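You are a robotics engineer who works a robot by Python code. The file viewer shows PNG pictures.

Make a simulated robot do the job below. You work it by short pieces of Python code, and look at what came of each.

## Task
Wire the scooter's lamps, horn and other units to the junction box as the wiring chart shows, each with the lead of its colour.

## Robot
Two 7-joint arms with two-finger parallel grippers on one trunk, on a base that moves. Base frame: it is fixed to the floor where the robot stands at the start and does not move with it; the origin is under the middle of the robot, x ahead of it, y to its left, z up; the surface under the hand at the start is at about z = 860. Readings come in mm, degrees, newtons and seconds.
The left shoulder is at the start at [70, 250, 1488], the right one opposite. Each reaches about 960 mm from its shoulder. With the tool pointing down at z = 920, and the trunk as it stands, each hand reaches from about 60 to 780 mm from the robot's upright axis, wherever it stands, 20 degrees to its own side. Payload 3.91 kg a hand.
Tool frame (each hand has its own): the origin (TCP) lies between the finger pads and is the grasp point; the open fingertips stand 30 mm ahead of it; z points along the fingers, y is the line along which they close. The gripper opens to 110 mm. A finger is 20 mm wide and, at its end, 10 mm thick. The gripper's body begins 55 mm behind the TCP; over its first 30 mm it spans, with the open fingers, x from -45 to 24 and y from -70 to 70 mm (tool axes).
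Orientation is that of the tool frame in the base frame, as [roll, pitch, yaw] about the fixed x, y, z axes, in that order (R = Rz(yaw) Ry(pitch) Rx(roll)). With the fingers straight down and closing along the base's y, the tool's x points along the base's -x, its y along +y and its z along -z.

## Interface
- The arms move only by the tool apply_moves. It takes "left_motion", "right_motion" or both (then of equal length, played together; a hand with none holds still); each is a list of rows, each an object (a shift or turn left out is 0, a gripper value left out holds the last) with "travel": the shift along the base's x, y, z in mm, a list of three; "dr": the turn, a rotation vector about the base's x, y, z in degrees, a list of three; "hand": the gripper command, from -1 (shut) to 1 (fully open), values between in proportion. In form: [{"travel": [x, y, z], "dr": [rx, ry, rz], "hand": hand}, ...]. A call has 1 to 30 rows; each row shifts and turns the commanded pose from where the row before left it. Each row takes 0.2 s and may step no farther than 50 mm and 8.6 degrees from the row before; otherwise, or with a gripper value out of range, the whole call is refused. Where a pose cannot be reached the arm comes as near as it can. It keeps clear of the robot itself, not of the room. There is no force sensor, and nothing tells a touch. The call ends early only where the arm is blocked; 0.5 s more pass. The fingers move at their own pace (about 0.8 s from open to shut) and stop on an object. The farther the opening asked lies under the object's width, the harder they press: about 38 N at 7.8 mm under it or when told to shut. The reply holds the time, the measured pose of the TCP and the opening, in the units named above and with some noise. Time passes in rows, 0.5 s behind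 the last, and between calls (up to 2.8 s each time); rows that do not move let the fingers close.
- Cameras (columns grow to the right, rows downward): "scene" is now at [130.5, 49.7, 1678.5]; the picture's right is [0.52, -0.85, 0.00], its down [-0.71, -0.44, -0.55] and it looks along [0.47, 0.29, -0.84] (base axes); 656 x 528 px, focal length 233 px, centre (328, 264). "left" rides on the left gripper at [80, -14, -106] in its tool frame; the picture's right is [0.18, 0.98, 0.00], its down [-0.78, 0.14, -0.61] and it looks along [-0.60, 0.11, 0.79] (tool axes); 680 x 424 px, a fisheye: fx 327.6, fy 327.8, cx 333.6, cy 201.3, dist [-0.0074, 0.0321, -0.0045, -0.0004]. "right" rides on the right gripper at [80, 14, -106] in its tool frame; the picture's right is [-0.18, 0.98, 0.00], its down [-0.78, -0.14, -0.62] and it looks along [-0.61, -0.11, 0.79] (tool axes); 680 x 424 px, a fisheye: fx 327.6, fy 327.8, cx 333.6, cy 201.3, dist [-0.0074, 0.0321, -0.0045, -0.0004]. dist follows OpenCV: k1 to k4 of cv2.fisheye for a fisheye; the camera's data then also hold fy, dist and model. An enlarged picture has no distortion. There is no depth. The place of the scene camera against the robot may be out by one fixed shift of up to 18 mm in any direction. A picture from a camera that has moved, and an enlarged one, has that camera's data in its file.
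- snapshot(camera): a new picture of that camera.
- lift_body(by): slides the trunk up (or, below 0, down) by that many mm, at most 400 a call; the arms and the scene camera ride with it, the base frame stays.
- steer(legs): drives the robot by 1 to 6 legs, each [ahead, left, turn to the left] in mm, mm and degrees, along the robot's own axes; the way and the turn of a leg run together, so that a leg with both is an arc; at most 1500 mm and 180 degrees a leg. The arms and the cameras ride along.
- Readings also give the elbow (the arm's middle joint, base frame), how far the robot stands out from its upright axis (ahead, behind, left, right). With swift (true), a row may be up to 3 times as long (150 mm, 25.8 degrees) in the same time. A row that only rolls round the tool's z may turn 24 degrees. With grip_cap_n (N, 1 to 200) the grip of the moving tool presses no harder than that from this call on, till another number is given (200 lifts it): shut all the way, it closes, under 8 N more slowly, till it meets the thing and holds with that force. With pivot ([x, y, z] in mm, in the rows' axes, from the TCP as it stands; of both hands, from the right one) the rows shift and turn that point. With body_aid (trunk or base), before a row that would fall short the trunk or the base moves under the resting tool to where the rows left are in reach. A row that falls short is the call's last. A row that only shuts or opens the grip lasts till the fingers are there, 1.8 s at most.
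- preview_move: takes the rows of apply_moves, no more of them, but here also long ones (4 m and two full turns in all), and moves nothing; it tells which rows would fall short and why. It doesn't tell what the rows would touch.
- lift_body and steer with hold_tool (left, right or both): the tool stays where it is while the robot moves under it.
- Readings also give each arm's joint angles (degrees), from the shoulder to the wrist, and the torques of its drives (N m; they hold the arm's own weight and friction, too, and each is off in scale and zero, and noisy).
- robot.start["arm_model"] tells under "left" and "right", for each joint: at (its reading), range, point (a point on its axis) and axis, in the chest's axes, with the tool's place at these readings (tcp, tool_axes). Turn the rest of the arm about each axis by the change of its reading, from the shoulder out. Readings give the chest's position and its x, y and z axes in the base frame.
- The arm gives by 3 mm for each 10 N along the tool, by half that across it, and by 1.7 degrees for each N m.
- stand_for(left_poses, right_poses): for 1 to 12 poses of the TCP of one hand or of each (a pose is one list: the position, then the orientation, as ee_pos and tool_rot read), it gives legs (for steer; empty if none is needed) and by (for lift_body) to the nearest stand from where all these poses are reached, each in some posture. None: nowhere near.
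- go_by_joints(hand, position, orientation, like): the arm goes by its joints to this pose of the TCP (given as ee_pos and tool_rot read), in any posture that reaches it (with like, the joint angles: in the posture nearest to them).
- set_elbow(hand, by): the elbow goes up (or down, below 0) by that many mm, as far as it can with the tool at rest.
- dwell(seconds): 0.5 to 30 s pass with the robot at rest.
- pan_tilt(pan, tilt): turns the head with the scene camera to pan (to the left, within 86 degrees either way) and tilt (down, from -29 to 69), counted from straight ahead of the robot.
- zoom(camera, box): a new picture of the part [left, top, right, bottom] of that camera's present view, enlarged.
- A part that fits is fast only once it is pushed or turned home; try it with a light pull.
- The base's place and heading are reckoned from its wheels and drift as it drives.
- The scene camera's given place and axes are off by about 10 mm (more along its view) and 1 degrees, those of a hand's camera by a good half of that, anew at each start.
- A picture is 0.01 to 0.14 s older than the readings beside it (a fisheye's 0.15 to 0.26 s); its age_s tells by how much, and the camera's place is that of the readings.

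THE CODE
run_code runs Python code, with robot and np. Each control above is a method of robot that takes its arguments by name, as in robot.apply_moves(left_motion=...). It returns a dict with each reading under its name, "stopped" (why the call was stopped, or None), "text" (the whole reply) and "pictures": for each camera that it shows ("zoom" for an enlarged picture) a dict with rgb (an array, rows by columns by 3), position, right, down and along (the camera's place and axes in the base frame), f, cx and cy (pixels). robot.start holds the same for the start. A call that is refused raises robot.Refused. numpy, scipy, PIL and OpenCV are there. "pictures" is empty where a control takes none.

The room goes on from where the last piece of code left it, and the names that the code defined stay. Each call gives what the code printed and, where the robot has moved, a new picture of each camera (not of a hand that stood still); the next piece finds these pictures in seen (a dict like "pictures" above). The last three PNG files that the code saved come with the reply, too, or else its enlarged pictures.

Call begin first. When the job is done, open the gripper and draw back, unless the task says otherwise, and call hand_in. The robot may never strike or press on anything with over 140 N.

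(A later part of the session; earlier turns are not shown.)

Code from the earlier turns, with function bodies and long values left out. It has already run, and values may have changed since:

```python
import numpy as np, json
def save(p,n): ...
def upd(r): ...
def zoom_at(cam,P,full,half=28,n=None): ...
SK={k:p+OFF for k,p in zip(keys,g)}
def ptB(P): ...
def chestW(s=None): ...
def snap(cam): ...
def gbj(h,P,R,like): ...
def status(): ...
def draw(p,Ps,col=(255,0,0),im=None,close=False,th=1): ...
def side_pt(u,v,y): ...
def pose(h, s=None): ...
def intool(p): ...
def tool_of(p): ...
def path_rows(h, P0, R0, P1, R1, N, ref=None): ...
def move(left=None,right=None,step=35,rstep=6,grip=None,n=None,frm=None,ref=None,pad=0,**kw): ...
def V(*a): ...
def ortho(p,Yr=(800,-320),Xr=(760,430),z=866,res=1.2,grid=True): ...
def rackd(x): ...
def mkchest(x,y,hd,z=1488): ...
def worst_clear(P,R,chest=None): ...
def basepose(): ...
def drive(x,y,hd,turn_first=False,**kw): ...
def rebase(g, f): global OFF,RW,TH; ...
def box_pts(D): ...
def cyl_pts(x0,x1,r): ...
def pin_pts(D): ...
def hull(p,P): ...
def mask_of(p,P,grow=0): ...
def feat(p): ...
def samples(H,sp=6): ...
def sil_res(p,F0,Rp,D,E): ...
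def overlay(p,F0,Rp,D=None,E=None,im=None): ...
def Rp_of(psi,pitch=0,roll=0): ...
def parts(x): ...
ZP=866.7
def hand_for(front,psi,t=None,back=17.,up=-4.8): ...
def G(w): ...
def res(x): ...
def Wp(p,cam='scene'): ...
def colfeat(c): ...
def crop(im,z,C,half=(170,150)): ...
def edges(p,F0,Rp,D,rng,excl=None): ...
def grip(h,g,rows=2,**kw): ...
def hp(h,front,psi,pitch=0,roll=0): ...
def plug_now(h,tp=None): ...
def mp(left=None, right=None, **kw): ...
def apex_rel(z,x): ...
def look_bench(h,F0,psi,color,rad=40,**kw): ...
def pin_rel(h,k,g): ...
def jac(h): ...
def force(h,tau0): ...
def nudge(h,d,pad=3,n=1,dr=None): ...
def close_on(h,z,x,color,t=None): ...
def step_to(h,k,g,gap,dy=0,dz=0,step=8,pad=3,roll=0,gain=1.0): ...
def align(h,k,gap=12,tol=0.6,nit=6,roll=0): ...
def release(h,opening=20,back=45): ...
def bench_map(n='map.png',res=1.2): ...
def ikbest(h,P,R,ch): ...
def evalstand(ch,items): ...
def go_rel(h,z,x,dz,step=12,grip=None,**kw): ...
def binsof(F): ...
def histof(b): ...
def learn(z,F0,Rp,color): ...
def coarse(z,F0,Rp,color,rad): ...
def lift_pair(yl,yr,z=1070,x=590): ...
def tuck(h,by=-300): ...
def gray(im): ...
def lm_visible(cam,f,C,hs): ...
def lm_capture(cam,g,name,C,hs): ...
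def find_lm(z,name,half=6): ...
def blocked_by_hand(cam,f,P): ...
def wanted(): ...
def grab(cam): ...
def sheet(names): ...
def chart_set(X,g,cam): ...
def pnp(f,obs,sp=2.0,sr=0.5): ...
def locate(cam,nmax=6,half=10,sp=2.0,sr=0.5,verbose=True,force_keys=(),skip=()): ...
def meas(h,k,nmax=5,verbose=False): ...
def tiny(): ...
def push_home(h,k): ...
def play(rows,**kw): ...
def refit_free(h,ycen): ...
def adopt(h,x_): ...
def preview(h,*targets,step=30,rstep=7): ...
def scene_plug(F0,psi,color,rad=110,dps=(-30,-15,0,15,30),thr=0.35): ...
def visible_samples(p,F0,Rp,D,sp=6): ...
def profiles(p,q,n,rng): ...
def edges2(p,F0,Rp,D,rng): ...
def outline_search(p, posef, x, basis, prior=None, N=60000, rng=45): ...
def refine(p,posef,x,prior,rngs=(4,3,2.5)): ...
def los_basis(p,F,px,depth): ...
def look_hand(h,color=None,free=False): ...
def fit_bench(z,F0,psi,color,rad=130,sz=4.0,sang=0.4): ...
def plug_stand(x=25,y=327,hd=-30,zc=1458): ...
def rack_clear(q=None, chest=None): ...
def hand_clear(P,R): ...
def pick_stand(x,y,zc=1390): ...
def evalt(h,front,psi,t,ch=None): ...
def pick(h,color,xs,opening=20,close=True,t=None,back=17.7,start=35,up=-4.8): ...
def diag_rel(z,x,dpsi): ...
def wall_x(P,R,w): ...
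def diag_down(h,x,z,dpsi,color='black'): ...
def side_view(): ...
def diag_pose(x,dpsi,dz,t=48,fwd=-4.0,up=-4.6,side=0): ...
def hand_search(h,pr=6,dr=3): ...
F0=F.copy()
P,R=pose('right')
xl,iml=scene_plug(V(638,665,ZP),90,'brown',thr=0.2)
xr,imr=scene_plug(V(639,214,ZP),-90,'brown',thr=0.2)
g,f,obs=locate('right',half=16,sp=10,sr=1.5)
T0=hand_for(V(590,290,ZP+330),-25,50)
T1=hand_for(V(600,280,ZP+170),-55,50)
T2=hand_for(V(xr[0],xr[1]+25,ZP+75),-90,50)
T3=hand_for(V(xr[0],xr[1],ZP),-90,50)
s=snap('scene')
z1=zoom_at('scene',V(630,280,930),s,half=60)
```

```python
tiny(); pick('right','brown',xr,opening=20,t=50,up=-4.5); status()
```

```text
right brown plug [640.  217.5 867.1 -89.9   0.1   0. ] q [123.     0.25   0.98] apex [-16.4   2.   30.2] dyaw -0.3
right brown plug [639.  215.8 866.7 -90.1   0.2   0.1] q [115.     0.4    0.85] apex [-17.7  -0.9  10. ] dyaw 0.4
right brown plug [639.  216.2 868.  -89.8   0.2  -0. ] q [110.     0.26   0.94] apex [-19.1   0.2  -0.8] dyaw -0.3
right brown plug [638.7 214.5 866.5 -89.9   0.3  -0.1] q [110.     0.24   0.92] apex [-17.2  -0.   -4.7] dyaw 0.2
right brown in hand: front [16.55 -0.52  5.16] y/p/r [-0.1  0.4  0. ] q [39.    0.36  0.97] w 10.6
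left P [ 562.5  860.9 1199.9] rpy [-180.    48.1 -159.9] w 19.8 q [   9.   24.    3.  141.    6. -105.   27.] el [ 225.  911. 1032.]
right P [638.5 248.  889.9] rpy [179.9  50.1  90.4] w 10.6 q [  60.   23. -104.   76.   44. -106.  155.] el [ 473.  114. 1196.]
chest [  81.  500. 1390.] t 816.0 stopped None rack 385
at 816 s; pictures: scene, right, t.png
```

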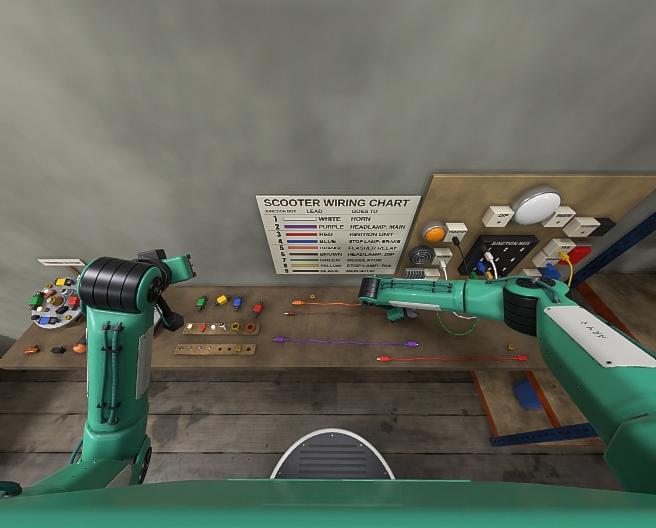

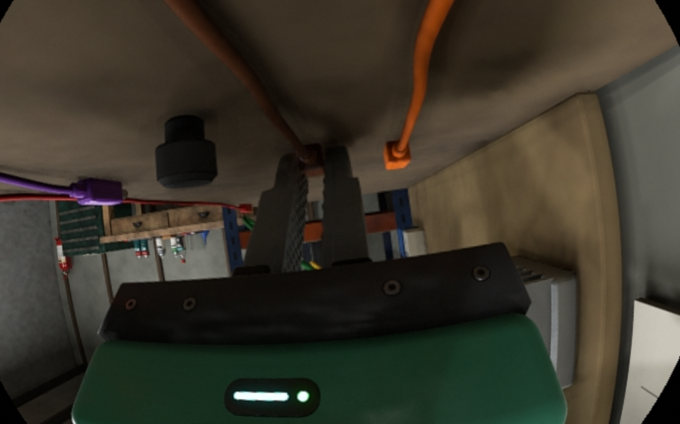

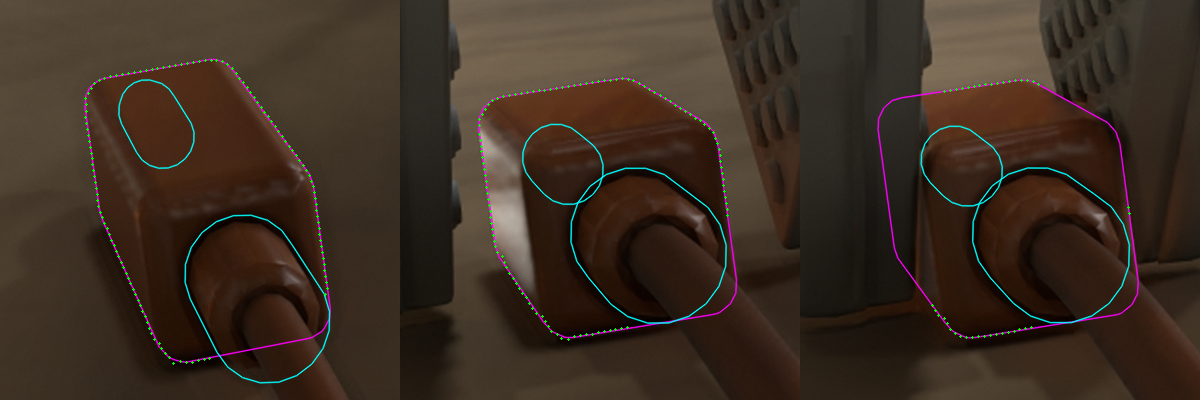

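```python
F,a=plug_now('right'); print(F,a)
mp(right=(F+V(0,3,40),-90),step=12)
mp(right=(F+V(0,14,80),-88),step=15)
mp(right=(F+V(-5,32,90),-50),step=15,pad=2); status()
im=look_hand('right')
drive(80,392,0,hold_tool='both'); upd(robot.dwell(seconds=0.5)); status()
s=snap('scene'); z1=zoom_at('scene',V(630,480,880),s,half=90); save(z1['rgb'],'t.png')
```

```text
[638.3  214.82 868.12] [  0.08   0.28 -89.6 ]
left P [ 562.8  860.9 1199.7] rpy [ 179.9   48.1 -159.9] w 19.8 q [   9.   24.    3.  141.    6. -105.   27.] el [ 222.  911. 1035.]
right P [613.5 274.  980.5] rpy [179.9  50.6 130.2] w 10.6 q [  72.   31. -116.  107.   29. -102.  141.] el [ 481.   57. 1278.]
chest [  83.  500. 1392.] t 820.1 stopped None rack 329
right brown in hand: front [16.55 -0.5   5.14] y/p/r [-0.   0.4  0. ] q [39.    0.41  0.97] w 10.6
base (array([ 78.57, 397.47]), np.float64(-0.018496595320009135)) None
left P [ 562.3  862.4 1200. ] rpy [-180.    48.1 -159.9] w 19.8 q [  3.  29.  22. 135.  21. -97.  19.] el [ 188.  844. 1045.]
right P [613.3 274.  980.2] rpy [179.9  50.7 130.1] w 10.6 q [  70.   17. -112.  100.   34. -108.  143.] el [ 509.   44. 1253.]
chest [  84.  398. 1390.] t 823.4 stopped None rack 316
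at 823 s; pictures: scene, right, t.png
```

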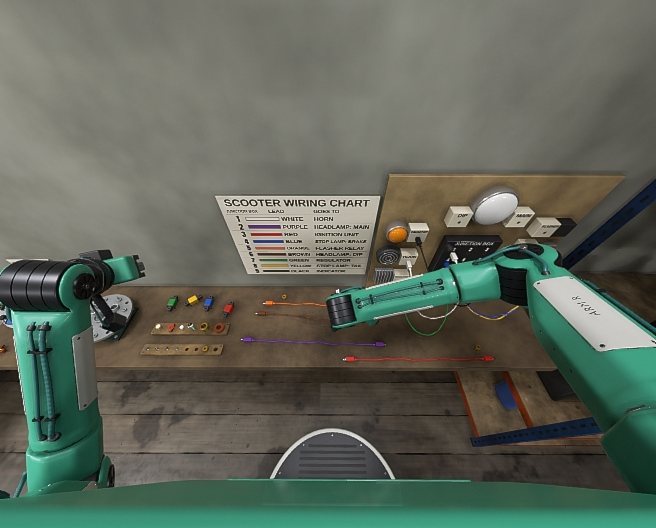

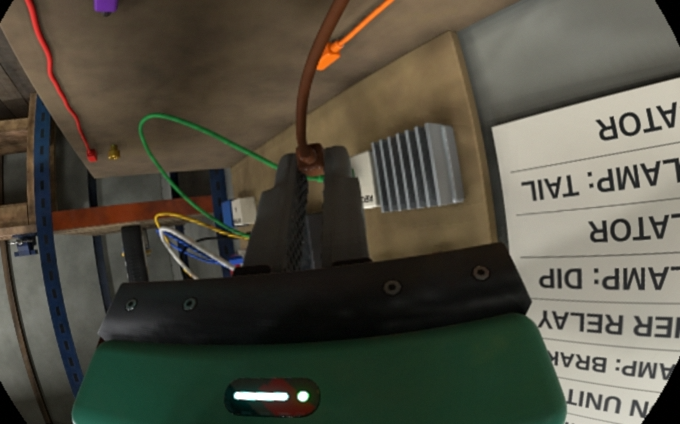

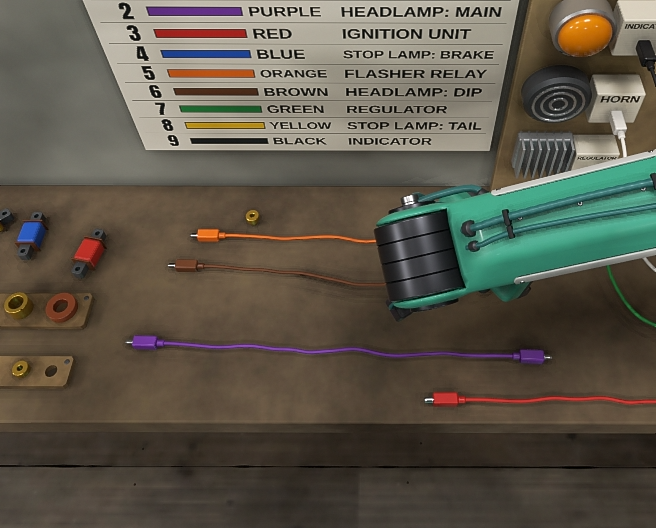

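```python
xl,iml=scene_plug(V(638,664,ZP),90,'brown',thr=0.2); tiny()
T1=hand_for(V(620,730,ZP+170),50); T2=hand_for(V(xl[0],xl[1]+10,ZP+75),xl[3]); T3=hand_for(V(xl[0],xl[1],ZP),xl[3])
print(preview('left',T1,T2,T3)[:400])
move(left=T1,step=35); move(left=T2,step=25,pad=1); status()
pick('left','brown',xl,opening=20,up=-4.5,back=18); status()
```

```text
scene brown [637.8 661.7 866.7  90. ] score 0.74
every row is in reach
left P [637.1 638.3 964.2] rpy [179.8  48.6 -89.9] w 19.8 q [  16.   -9.  -12.   87.  -56. -109.   87.] el [ 278.  581. 1018.]
right P [612.8 273.4 979.8] rpy [179.8  50.6 129.9] w 10.6 q [  70.   17. -112.  100.   34. -108.  143.] el [ 511.   45. 1248.]
chest [  83.  397. 1389.] t 827.4 stopped None rack 315
left brown plug [639.5 663.7 867.1  88.6  -0.1   0. ] q [128.     0.37   0.78] apex [-18.    0.1  30.7] dyaw 1.0
left brown plug [639.4 662.3 866.3  88.5  -0.1   0.1] q [127.     0.32   0.89] apex [-16.3  -0.   10.3] dyaw 0.1
left brown plug [639.3 664.  867.2  88.7   0.    0.1] q [124.     0.35   0.95] apex [-18.6  -0.3  -0.9] dyaw 0.1
left brown plug [638.7 663.2 867.8  88.6  -0.1   0. ] q [124.     0.33   0.97] apex [-17.7  -0.3  -4. ] dyaw 0.2
left brown in hand: front [17.23  0.07  4.9 ] y/p/r [-0.   0.3  0.1] q [71.    0.24  0.9 ] w 10.7
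left P [640.  628.  890.3] rpy [179.8  48.3 -91.2] w 10.7 q [  15.   -9.  -12.   77.  -54. -101.   96.] el [ 271.  578. 1015.]
right P [613.2 273.3 979.5] rpy [179.9  50.6 129.9] w 10.6 q [  70.   17. -112.  100.   34. -108.  143.] el [ 509.   45. 1254.]
chest [  85.  397. 1390.] t 833.1 stopped None rack 315
at 833 s; pictures: scene, left, t.png
```

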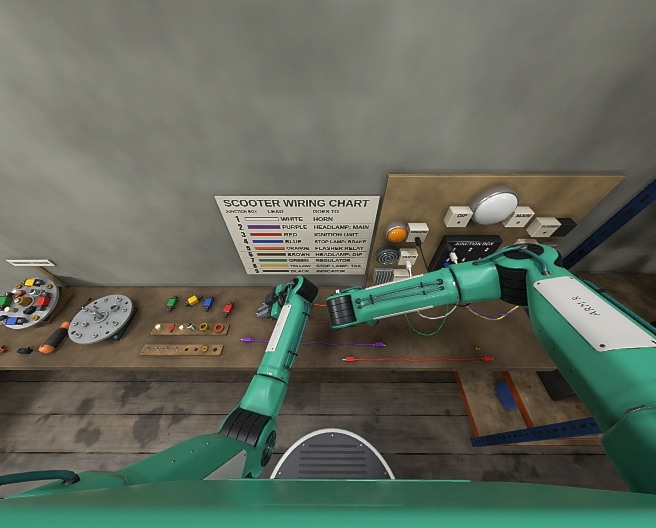

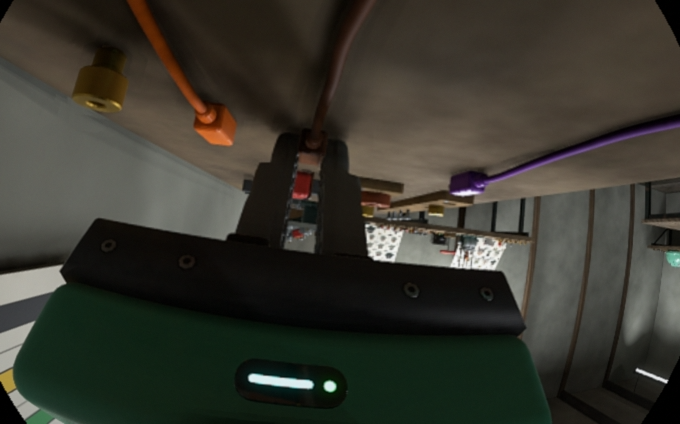

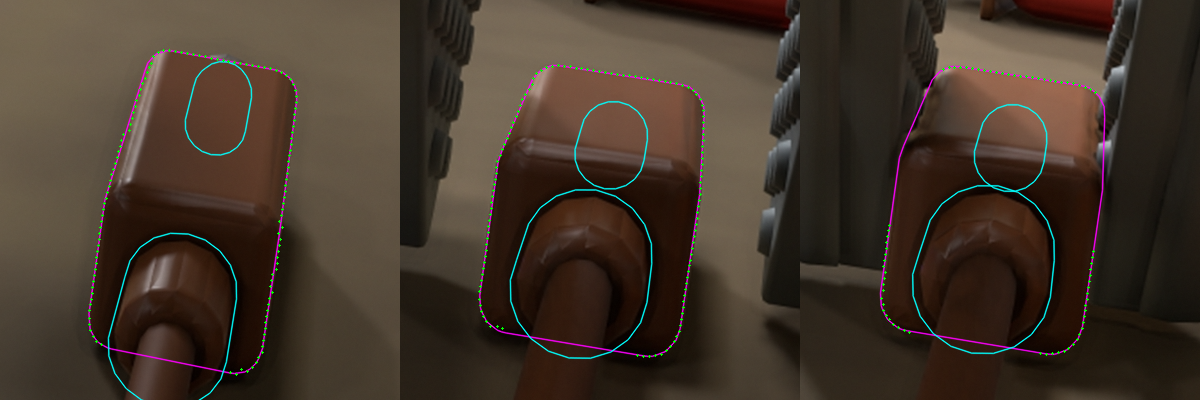

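```python
lift_pair(545,305,z=1120,x=600); status()
im1=look_hand('left'); im2=look_hand('right'); save(np.hstack([im1,im2]),'t.png')
```

```text
left P [ 566.1  545.7 1143.1] rpy [-179.8   48.4 -179.9] w 10.7 q [  7.   8. -25. 137. -11. -96.  23.] el [ 216.  693. 1001.]
right P [ 566.9  305.5 1141.8] rpy [-180.    50.5 -179.7] w 10.6 q [  92.   28. -118.  133.   25.  -90.  116.] el [ 506.  -30. 1394.]
chest [  84.  397. 1391.] t 838.6 stopped None rack 241
left brown in hand: front [17.05  0.05  4.84] y/p/r [0.2 0.7 0.2] q [72.    0.34  0.92] w 10.7
right brown in hand: front [16.57 -0.52  5.1 ] y/p/r [-0.1  0.4  0. ] q [39.    0.25  1.  ] w 10.6
at 839 s; pictures: scene, right, left, t.png
```

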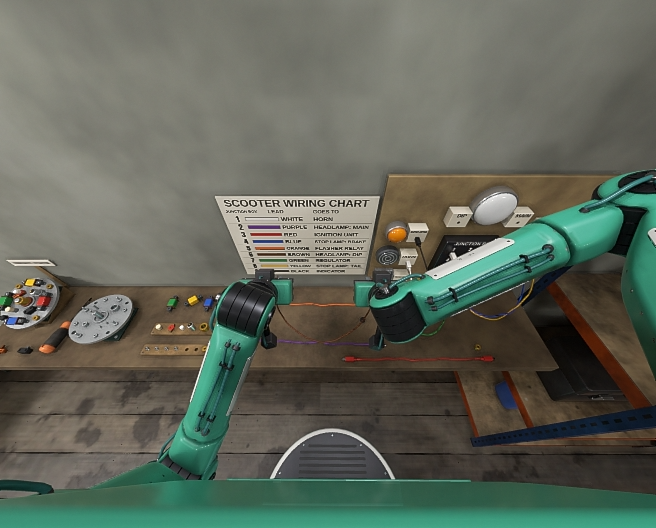

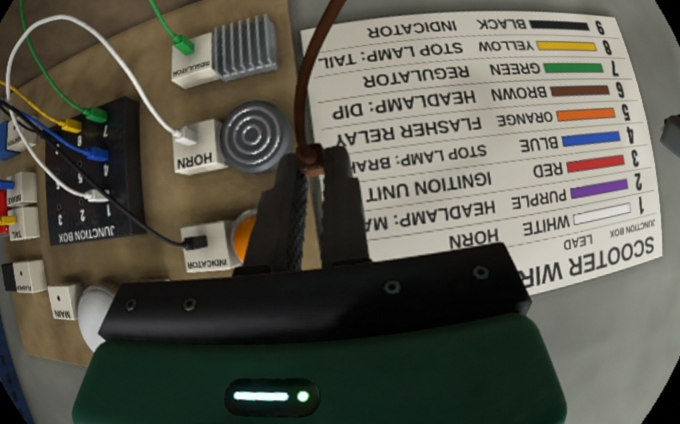

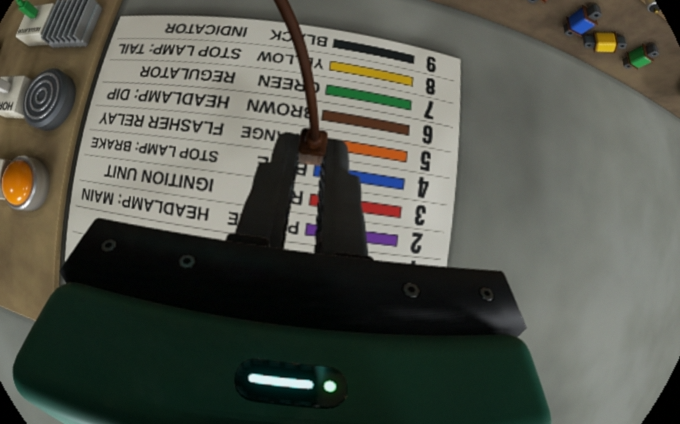

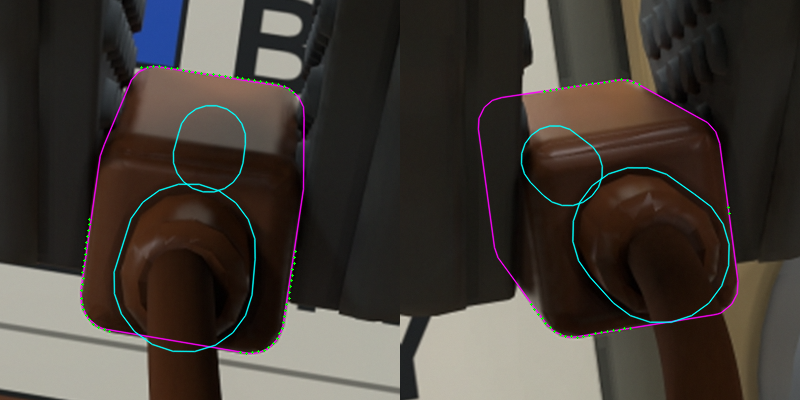

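```python
tiny(); print(worst_clear(*pose('right')))
tuck('right',-300); status()
for hd,ch in ((-20,None),):
    pass
```

```text
206.54747317332448
left P [ 565.6  545.8 1143.3] rpy [-179.8   48.4 -179.8] w 10.7 q [  7.   8. -25. 137. -11. -96.  23.] el [219. 696. 997.]
right P [ 566.6  305.8 1141.8] rpy [-179.9   50.5 -179.7] w 10.6 q [  35.   28.  -61.  133.   -1. -102.   64.] el [ 365.  -22. 1101.]
chest [  83.  397. 1391.] t 840.9 stopped None rack 248
at 841 s; pictures: scene, t.png
```

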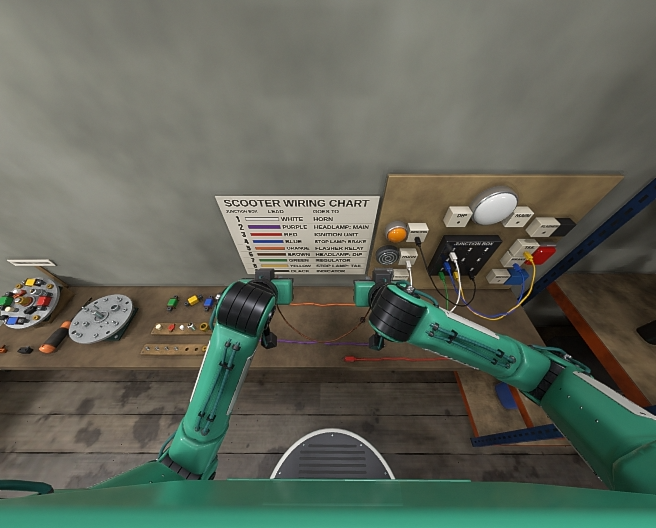

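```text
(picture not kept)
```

```python
upd(robot.lift_body(by=62.0)); 
mp(left=((620,440,1215),0),right=((620,210,1215),0),step=30,pad=1); status()
plug_stand(48,342,-20,1455); status()
g,f,obs=locate('right',half=16,sp=10,sr=1.5); rebase(g,f)
evalstand(chestW(),[('left',SK['dip'],0),('left',V(620,150,1215),0),('right',SK['j6'],0),('right',V(620,-60,1215),0)])
```

```text
left P [ 588.   439.6 1237.9] rpy [-179.7   48.7  180. ] w 10.7 q [  16.   -4.  -36.  128.  -22. -102.   25.] el [ 278.  606. 1076.]
right P [ 586.8  212.8 1238.2] rpy [-179.9   50.6 -179.7] w 10.6 q [ 34.  41. -48. 138.  12. -95.  60.] el [ 335. -105. 1205.]
chest [  83.  397. 1452.] t 843.8 stopped None rack 165
base (array([ 49.53, 340.89]), np.float64(-0.11849659532000878)) None
base (array([ 51.49, 343.  ]), np.float64(-20.71849659532001)) None
left P [ 588.8  437.7 1238.8] rpy [-179.9   48.5  179.2] w 10.7 q [   7.   10.   -9.  143.  -12. -105.   24.] el [ 289.  592. 1063.]
right P [ 586.4  210.2 1237.4] rpy [-179.6   50.3  179.6] w 10.6 q [ 46.  11. -62. 116.  10. -91.  52.] el [ 282.  -73. 1187.]
chest [  52.  342. 1452.] t 849.9 stopped None rack 197
right pnp ['dip', 'hornL', 'j2', 'main', 'indR', 'c6'] d [-0.02  2.23  0.56 -0.09 -0.06  0.36] res [0.04 0.1  0.02 0.02 0.12 0.11] failed ['indL']
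rebase: yaw 0.36 shift [-0.02  2.23  0.56]
   left [ 715.   77. 1211.] 0 [] err 0 margin 18  [ 73.   7. -82.  85.  25. -97.  91.]
   left [ 620.  150. 1215.] 0 [] err 0 margin 8  [  27.  -11.  -39.  109.  -34. -107.   42.]
   right [ 715.  -48. 1048.] 0 [] err 0 margin 51 worst 43 [ 68.  35. -96.  85.  28. -36.  63.]
   right [ 620.  -60. 1215.] 0 [] err 0 margin 31 worst 29 [ 71.  51. -80. 113.  41. -56.  52.]
at 850 s; pictures: scene, right, left, 2217_zoom.png, 2218_zoom.png, 2219_zoom.png
```

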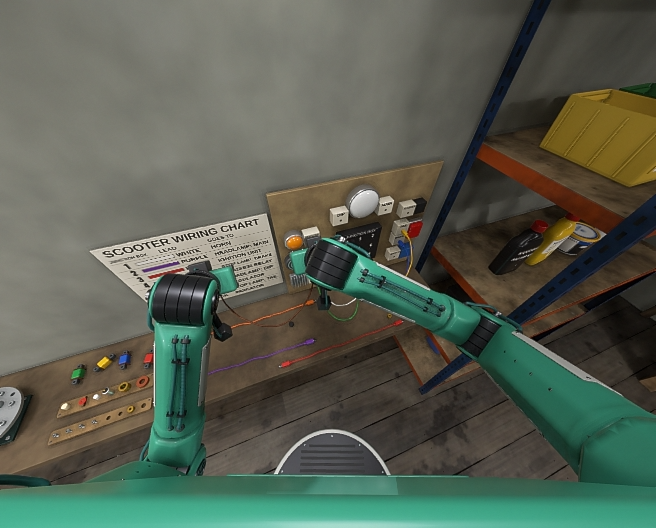

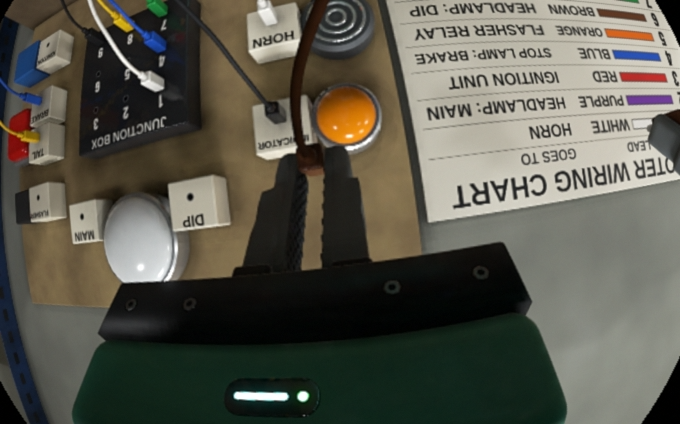

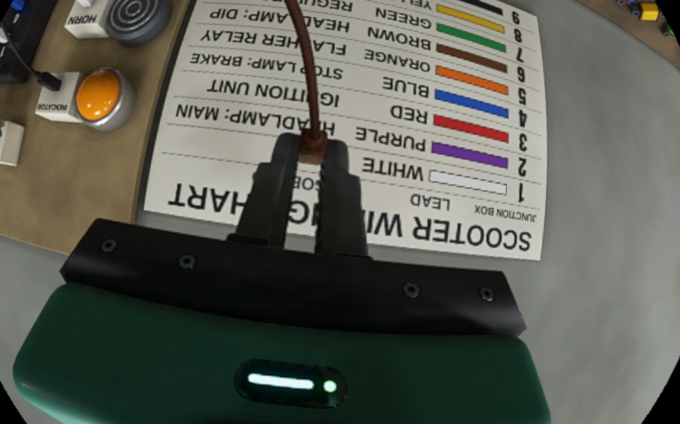

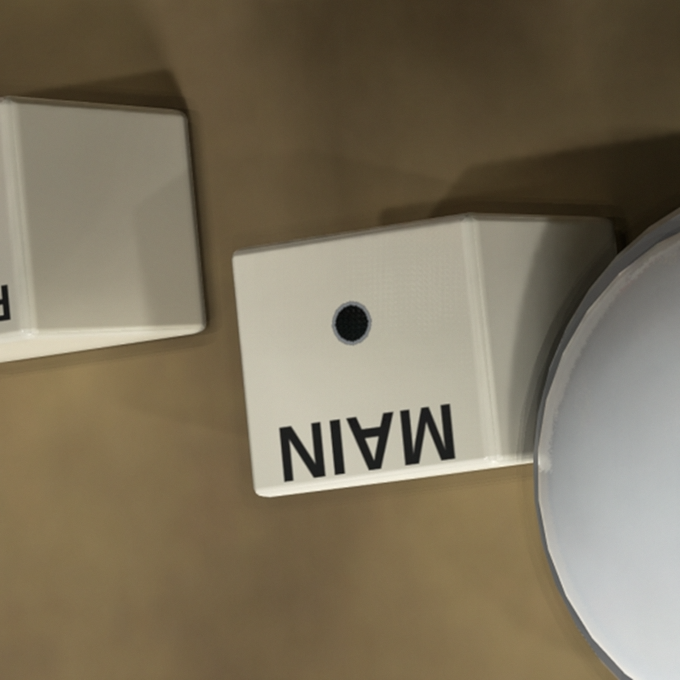

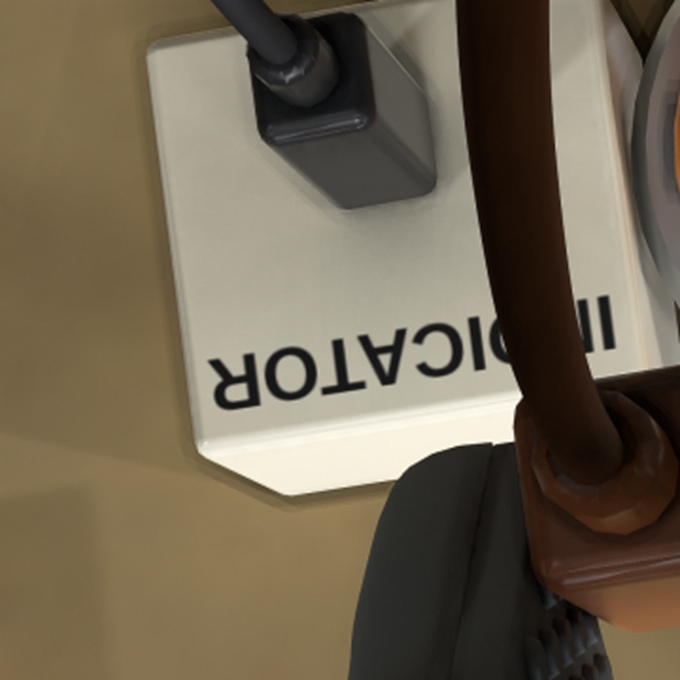

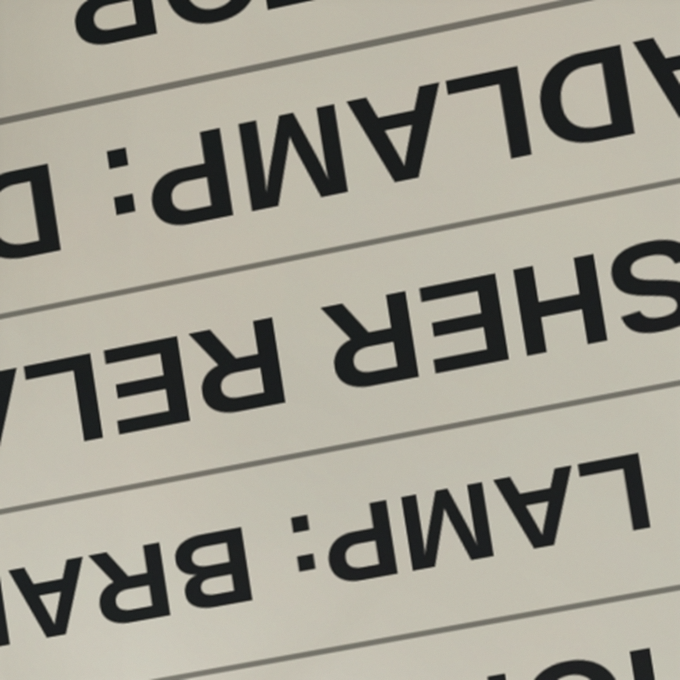

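```python
tiny()
mp(left=((640,170,1215),0),right=((640,-48,1200),0),step=25,pad=1); status()
mp(left=((650,150,1205),0),right=((672,-48,1090),0),step=18,pad=1)
mp(right=(SK['j6']+V(-30,0,0),0),step=12,pad=3); status()
s=snap('scene'); z1=zoom_at('scene',V(640,0,1080),s,half=65)
im=look_hand('right'); save(im,'t2.png'); save(z1['rgb'],'t.png')
```

```text
left P [ 607.4  168.8 1236.9] rpy [-179.5   48.8 -180. ] w 10.7 q [  26.   -9.  -36.  110.  -33. -105.   41.] el [ 352.  419. 1109.]
right P [ 607.6  -47.9 1223.2] rpy [-179.9   50.3 -179.7] w 10.6 q [ 44.  40. -48. 112.  33. -66.  34.] el [ 158. -224. 1234.]
chest [  53.  339. 1451.] t 852.8 stopped None rack 90
left P [ 616.7  149.4 1227.4] rpy [-179.6   48.8  179.9] w 10.7 q [  27.  -10.  -36.  106.  -33. -102.   42.] el [ 352.  410. 1113.]
right P [ 652.2  -46.1 1069.9] rpy [179.9  50.7 179.8] w 10.6 q [ 36.  32. -52.  93.  22. -48.  33.] el [ 163. -180. 1179.]
chest [  51.  339. 1452.] t 856.7 stopped None rack 125
right brown in hand: front [16.6  -0.5   5.12] y/p/r [0.  0.1 0.1] q [39.    0.15  0.88] w 10.6
at 857 s; pictures: scene, right, left, t2.png, t.png
```

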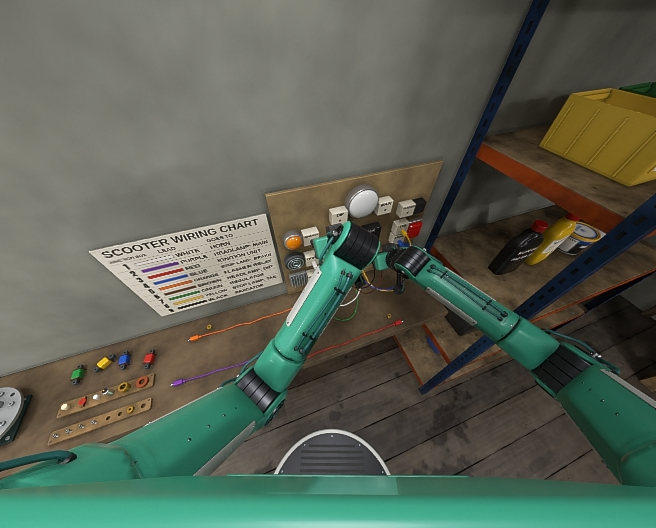

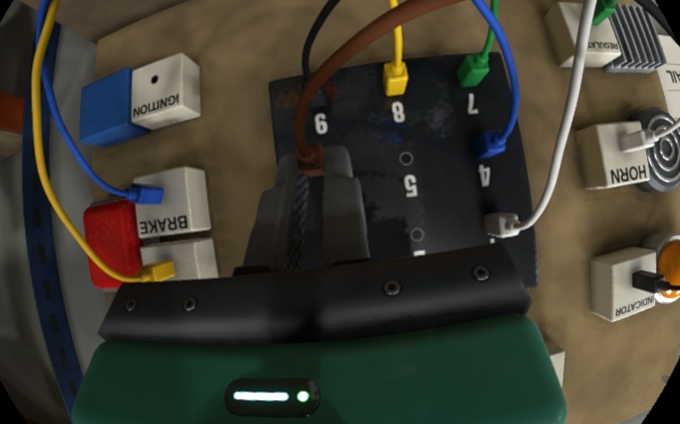

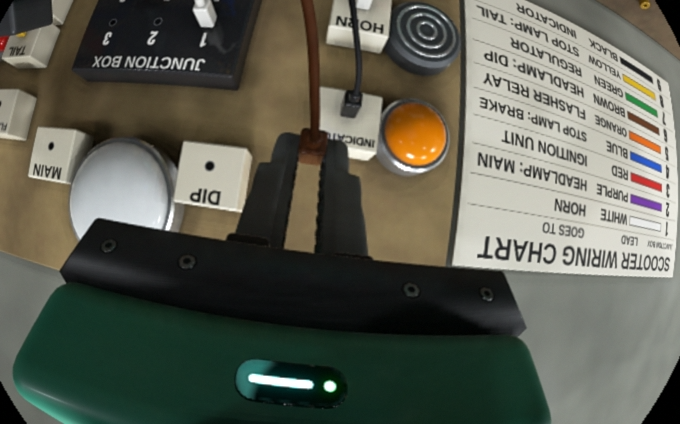

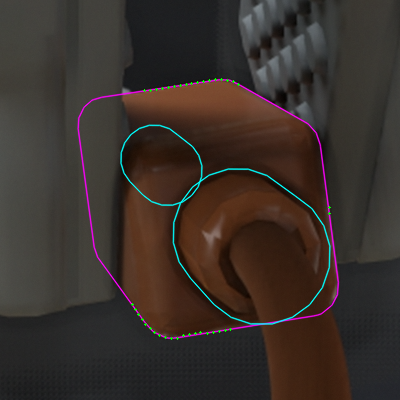

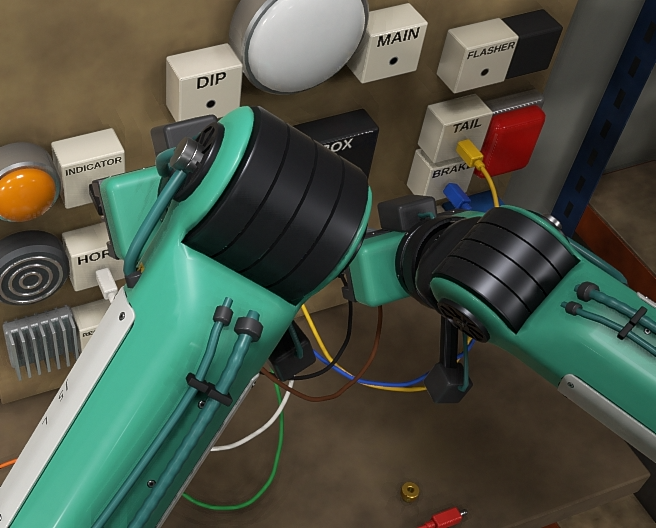

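```python
tiny(); tuck('right',-60)
g,F,T,a=align('right','j6')
im=look_hand('right')
g,F,T,a=align('right','j6')
if np.hypot(*T[1:])<0.7: push_home('right','j6')
im2=look_hand('right'); save(np.hstack([im,im2]),'t.png'); status()
```

```text
right j6 front [-29.06  -0.81  -0.01] tip [-0.8   0.04] rpy [ 0.2 -0.3  0.1] j5 ign hornR brakeL indR e0.07
right j6 front [-12.    -0.09  -0.6 ] tip [-0.08 -0.61] rpy [0.1 0.1 0.1] j5 ign hornR brakeL indR e0.05
right j6 front [-11.69  -0.63   0.23] tip [-0.63  0.22] rpy [0.1 0.1 0.1] j5 ign hornR brakeL indR e0.04
right j6 front [-12.61  -0.34   0.93] tip [-0.34  0.92] rpy [0.1 0.1 0. ] j5 brakeL hornR ign indR e0.05
right j6 front [-11.83   0.09  -0.86] tip [ 0.1  -0.87] rpy [0.1 0.1 0.1] j5 ign hornR brakeL indR e0.06
right j6 front [-11.38   0.1    0.32] tip [0.03 0.38] rpy [-0.1 -0.4 -0.5] j5 ign hornR brakeL indR e0.06
right brown in hand: front [16.59 -0.5   5.14] y/p/r [-0.1  0.1  0. ] q [39.    0.19  1.  ] w 10.6
right j6 front [-11.39   0.1    0.34] tip [0.01 0.41] rpy [-0.1 -0.4 -0.5] j5 ign hornR brakeL indR e0.06
right j6 front [-6.99 -0.08  0.02] tip [-0.15  0.04] rpy [-0.1 -0.2 -0.5] j5 brakeL hornR ign indR e0.07
   cmd -5.5 force [ 3.9 -1.3  1.2]
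right j6 front [-3.43 -0.05  0.02] tip [-0.13 -0.01] rpy [-0.1  0.2 -0.5] j5 brakeL hornR ign indR e0.06
   cmd 0.5 force [12.5 -0.4  1.3]
right j6 front [ 1.   -0.07 -0.02] tip [-0.17 -0.03] rpy [-0.1  0.1 -0.6] j5 brakeL hornR ign indR e0.05
   cmd 4.5 force [10.   0.6  1.3]
right j6 front [ 1.03 -0.09 -0.01] tip [-0.16 -0.06] rpy [-0.1  0.3 -0.5] j5 brakeL hornR ign indR e0.06
   cmd 7.0 force [15.9  0.6  1.5]
right j6 front [ 0.99 -0.06 -0.04] tip [-0.16  0.03] rpy [-0.2 -0.5 -0.6] j5 brakeL hornR ign indR e0.06
   pull test: moved -0.04 force [-2.9  1.3  1.1]
right brown in hand: front [16.58 -0.49  5.13] y/p/r [0.  0.2 0.2] q [40.    0.16  1.  ] w 10.6
left P [ 615.5  149.9 1227.4] rpy [-179.7   48.8  179.9] w 10.7 q [  27.  -10.  -36.  106.  -33. -102.   42.] el [ 352.  407. 1109.]
right P [ 682.5  -45.3 1070.1] rpy [-179.8   50.7  179.5] w 10.6 q [ 30.  19. -34.  87.  20. -52.  14.] el [ 178. -101. 1130.]
chest [  52.  339. 1452.] t 869.0 stopped None rack 188
at 869 s; pictures: scene, right, t.png
```

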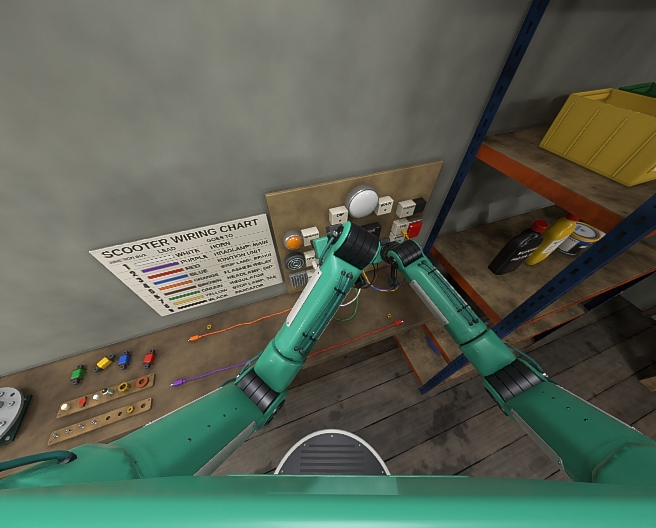

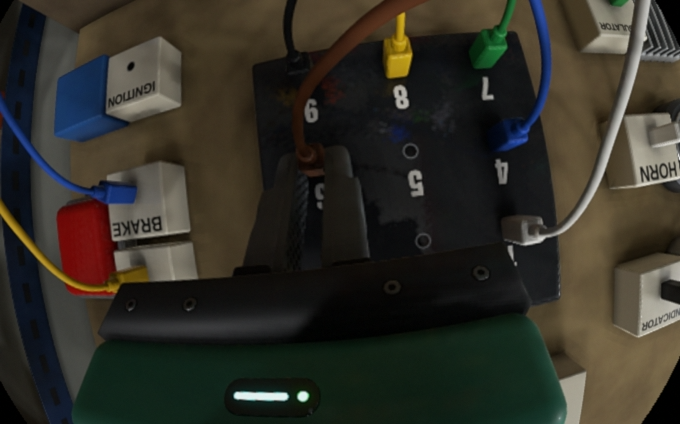

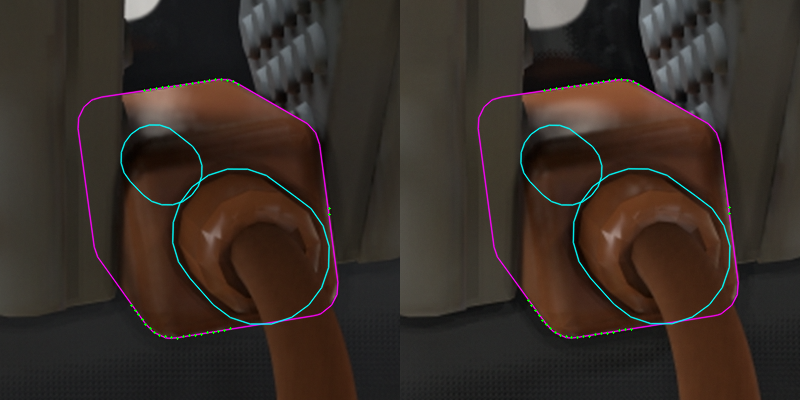

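```python
release('right',20,50)
P,R=pose('right'); move(right=(V(555,-75,1165),R),step=20,pad=1); status()
mp(left=((655,90,1211),0),step=18,pad=1)
mp(left=(SK['dip']+V(-35,0,0),0),step=15,pad=3); status()
im=look_hand('left'); save(im,'t.png'); meas('left','dip')
```

```text
left P [ 616.8  149.  1227.1] rpy [-179.7   48.8 -180. ] w 10.7 q [  27.  -10.  -36.  106.  -33. -102.   42.] el [ 352.  407. 1109.]
right P [ 556.   -73.  1165.4] rpy [-179.6   50.5  179.7] w 19.9 q [ 21.  34. -26. 116.  27. -67.  19.] el [  84. -164. 1141.]
chest [  52.  339. 1452.] t 873.2 stopped None rack 168
left P [ 647.1   76.9 1233.2] rpy [-179.4   48.4 -179.6] w 10.7 q [  37.  -14.  -39.   91.  -28. -100.   50.] el [ 394.  368. 1153.]
right P [ 555.7  -72.9 1165.4] rpy [-179.6   50.5  179.7] w 19.9 q [ 21.  34. -26. 116.  27. -67.  19.] el [  84. -164. 1141.]
chest [  52.  339. 1452.] t 875.8 stopped None rack 168
left brown in hand: front [16.91  0.05  4.85] y/p/r [0.  0.7 0.6] q [73.    0.42  0.92] w 10.7
left dip front [-34.53  -2.42   0.87] tip [-2.43  0.81] rpy [ 0.3  0.4 -0.1] main indR jbL tailL hornR e0.14
at 876 s; pictures: scene, right, left, t.png
```

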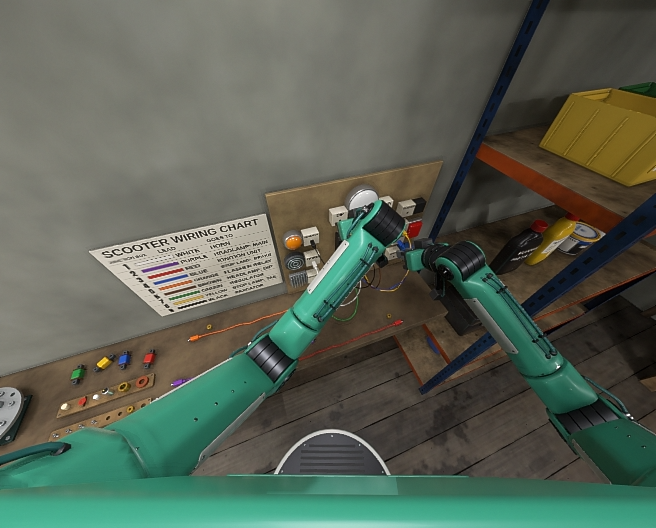

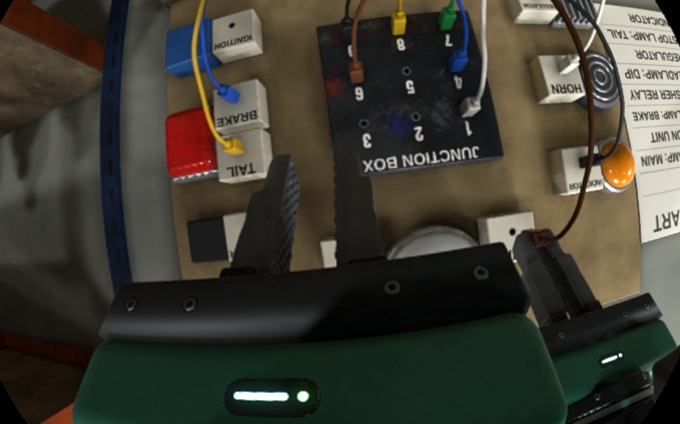

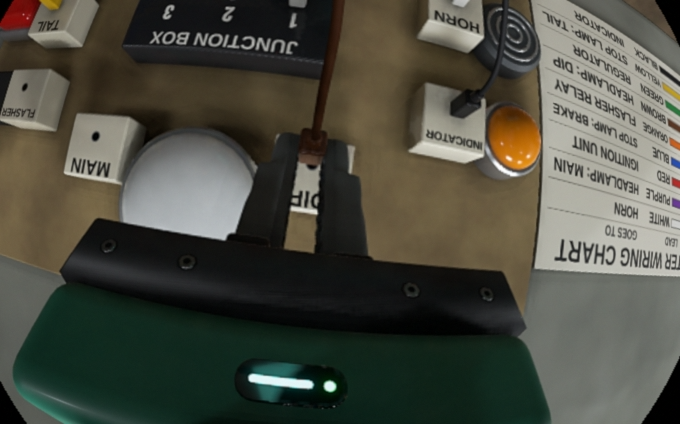

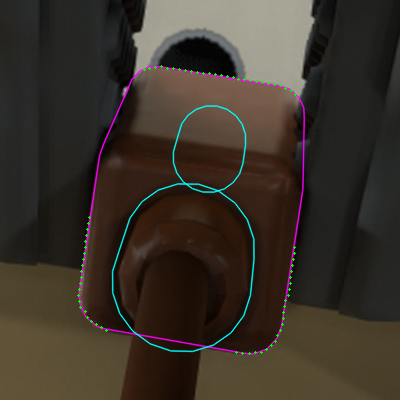

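```python
tiny()
def plug_in(h,k,roll=0):
    g,F,T,a=align(h,k,roll=roll)
    im=look_hand(h); save(im,'t.png')
    g,F,T,a=align(h,k,roll=roll)
    if np.hypot(*T[1:])>=0.75: raise RuntimeError('not aligned')
    push_home(h,k)
    im2=look_hand(h); save(np.hstack([im,im2]),'t.png'); status()
plug_in('left','dip')
```

```text
left dip front [-34.53  -2.42   0.87] tip [-2.43  0.81] rpy [ 0.3  0.4 -0.1] main indR jbL tailL hornR e0.14
left dip front [-11.58  -0.2   -0.45] tip [-0.21 -0.45] rpy [ 0.2 -0.  -0.1] main indR jbL jbR c6 e0.13
left brown in hand: front [17.11  0.04  4.78] y/p/r [0.  0.8 0.2] q [74.    0.41  0.87] w 10.7
left dip front [-11.38  -0.21  -0.52] tip [-0.22 -0.52] rpy [-0.2  0.1 -0.1] main indR jbL jbR c6 e0.13
left dip front [-6.99 -0.17 -0.32] tip [-0.17 -0.32] rpy [-0.2  0.   0. ] main indR jbL c6 indL e0.08
   cmd -5.5 force [ 2.5 -0.8  0.8]
left dip front [-3.92 -0.17 -0.27] tip [-0.17 -0.33] rpy [-0.1  0.4  0. ] main indR jbL c6 indL e0.10
   cmd 0.5 force [ 9.  -2.1  1.3]
left dip front [ 0.8  -0.13 -0.24] tip [-0.13 -0.3 ] rpy [-0.1  0.4  0.1] main indR c6 indL mainL e0.07
   cmd 4.5 force [ 8.5 -2.   1.8]
left dip front [ 0.81 -0.14 -0.23] tip [-0.13 -0.33] rpy [-0.1  0.7  0.1] main indR c6 indL mainL e0.09
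   cmd 7.0 force [14.1 -2.4  4.7]
left dip front [ 0.74 -0.13 -0.27] tip [-0.12 -0.23] rpy [-0.2 -0.3  0.1] main indR c6 indL mainL e0.07
   pull test: moved -0.08 force [-5.8  0.4  1.6]
left brown in hand: front [16.82  0.05  4.86] y/p/r [0.  0.7 0.6] q [73.    0.46  0.86] w 10.7
left P [ 682.1   78.7 1232.1] rpy [-179.3   48.7 -179.7] w 10.7 q [ 40. -12. -37.  87. -26. -97.  50.] el [ 410.  370. 1162.]
right P [ 555.1  -75.  1165.7] rpy [-179.5   50.5  179.6] w 19.9 q [ 21.  34. -26. 116.  27. -67.  19.] el [  83. -163. 1142.]
chest [  53.  339. 1452.] t 883.4 stopped None rack 168
at 883 s; pictures: scene, left, t.png
```

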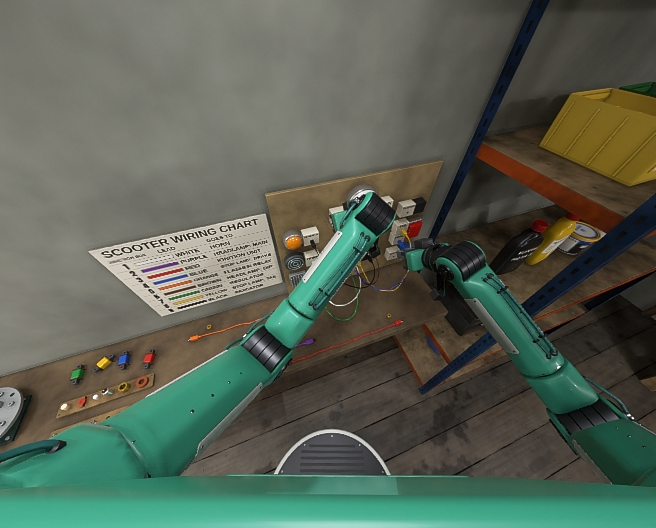

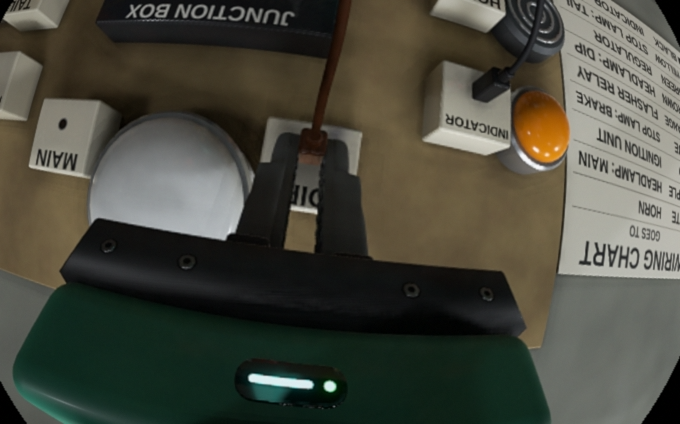

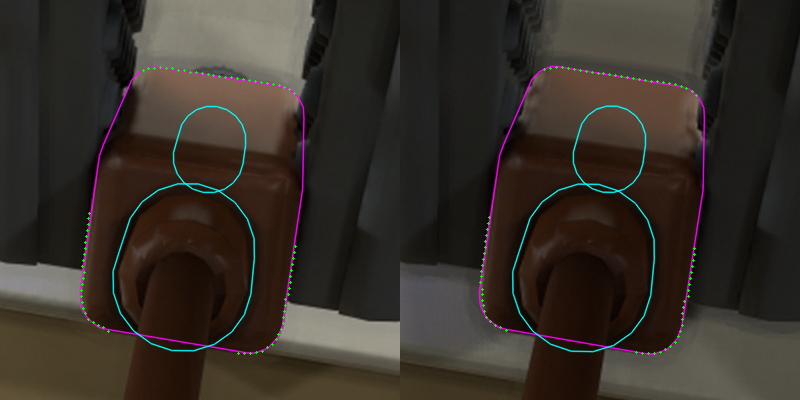

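```python
release('left',20,45)
P,R=pose('left'); move(left=(V(600,250,1250),R),step=30); move(left=(V(550,400,1200),R),step=30,pad=3); status()
s=snap('scene'); z1=zoom_at('scene',V(640,0,1060),s,half=65); save(z1['rgb'],'t.png')
```

```text
left P [ 552.7  399.  1200.3] rpy [-179.3   48.8 -179.5] w 20.0 q [  0.   6. -18. 142. -24. -99.  28.] el [ 231.  578. 1053.]
right P [ 555.8  -72.5 1165.6] rpy [-179.5   50.5  179.7] w 19.9 q [ 21.  34. -26. 116.  27. -67.  19.] el [  85. -164. 1139.]
chest [  51.  340. 1452.] t 889.4 stopped None rack 168
at 889 s; pictures: scene, left, t.png
```

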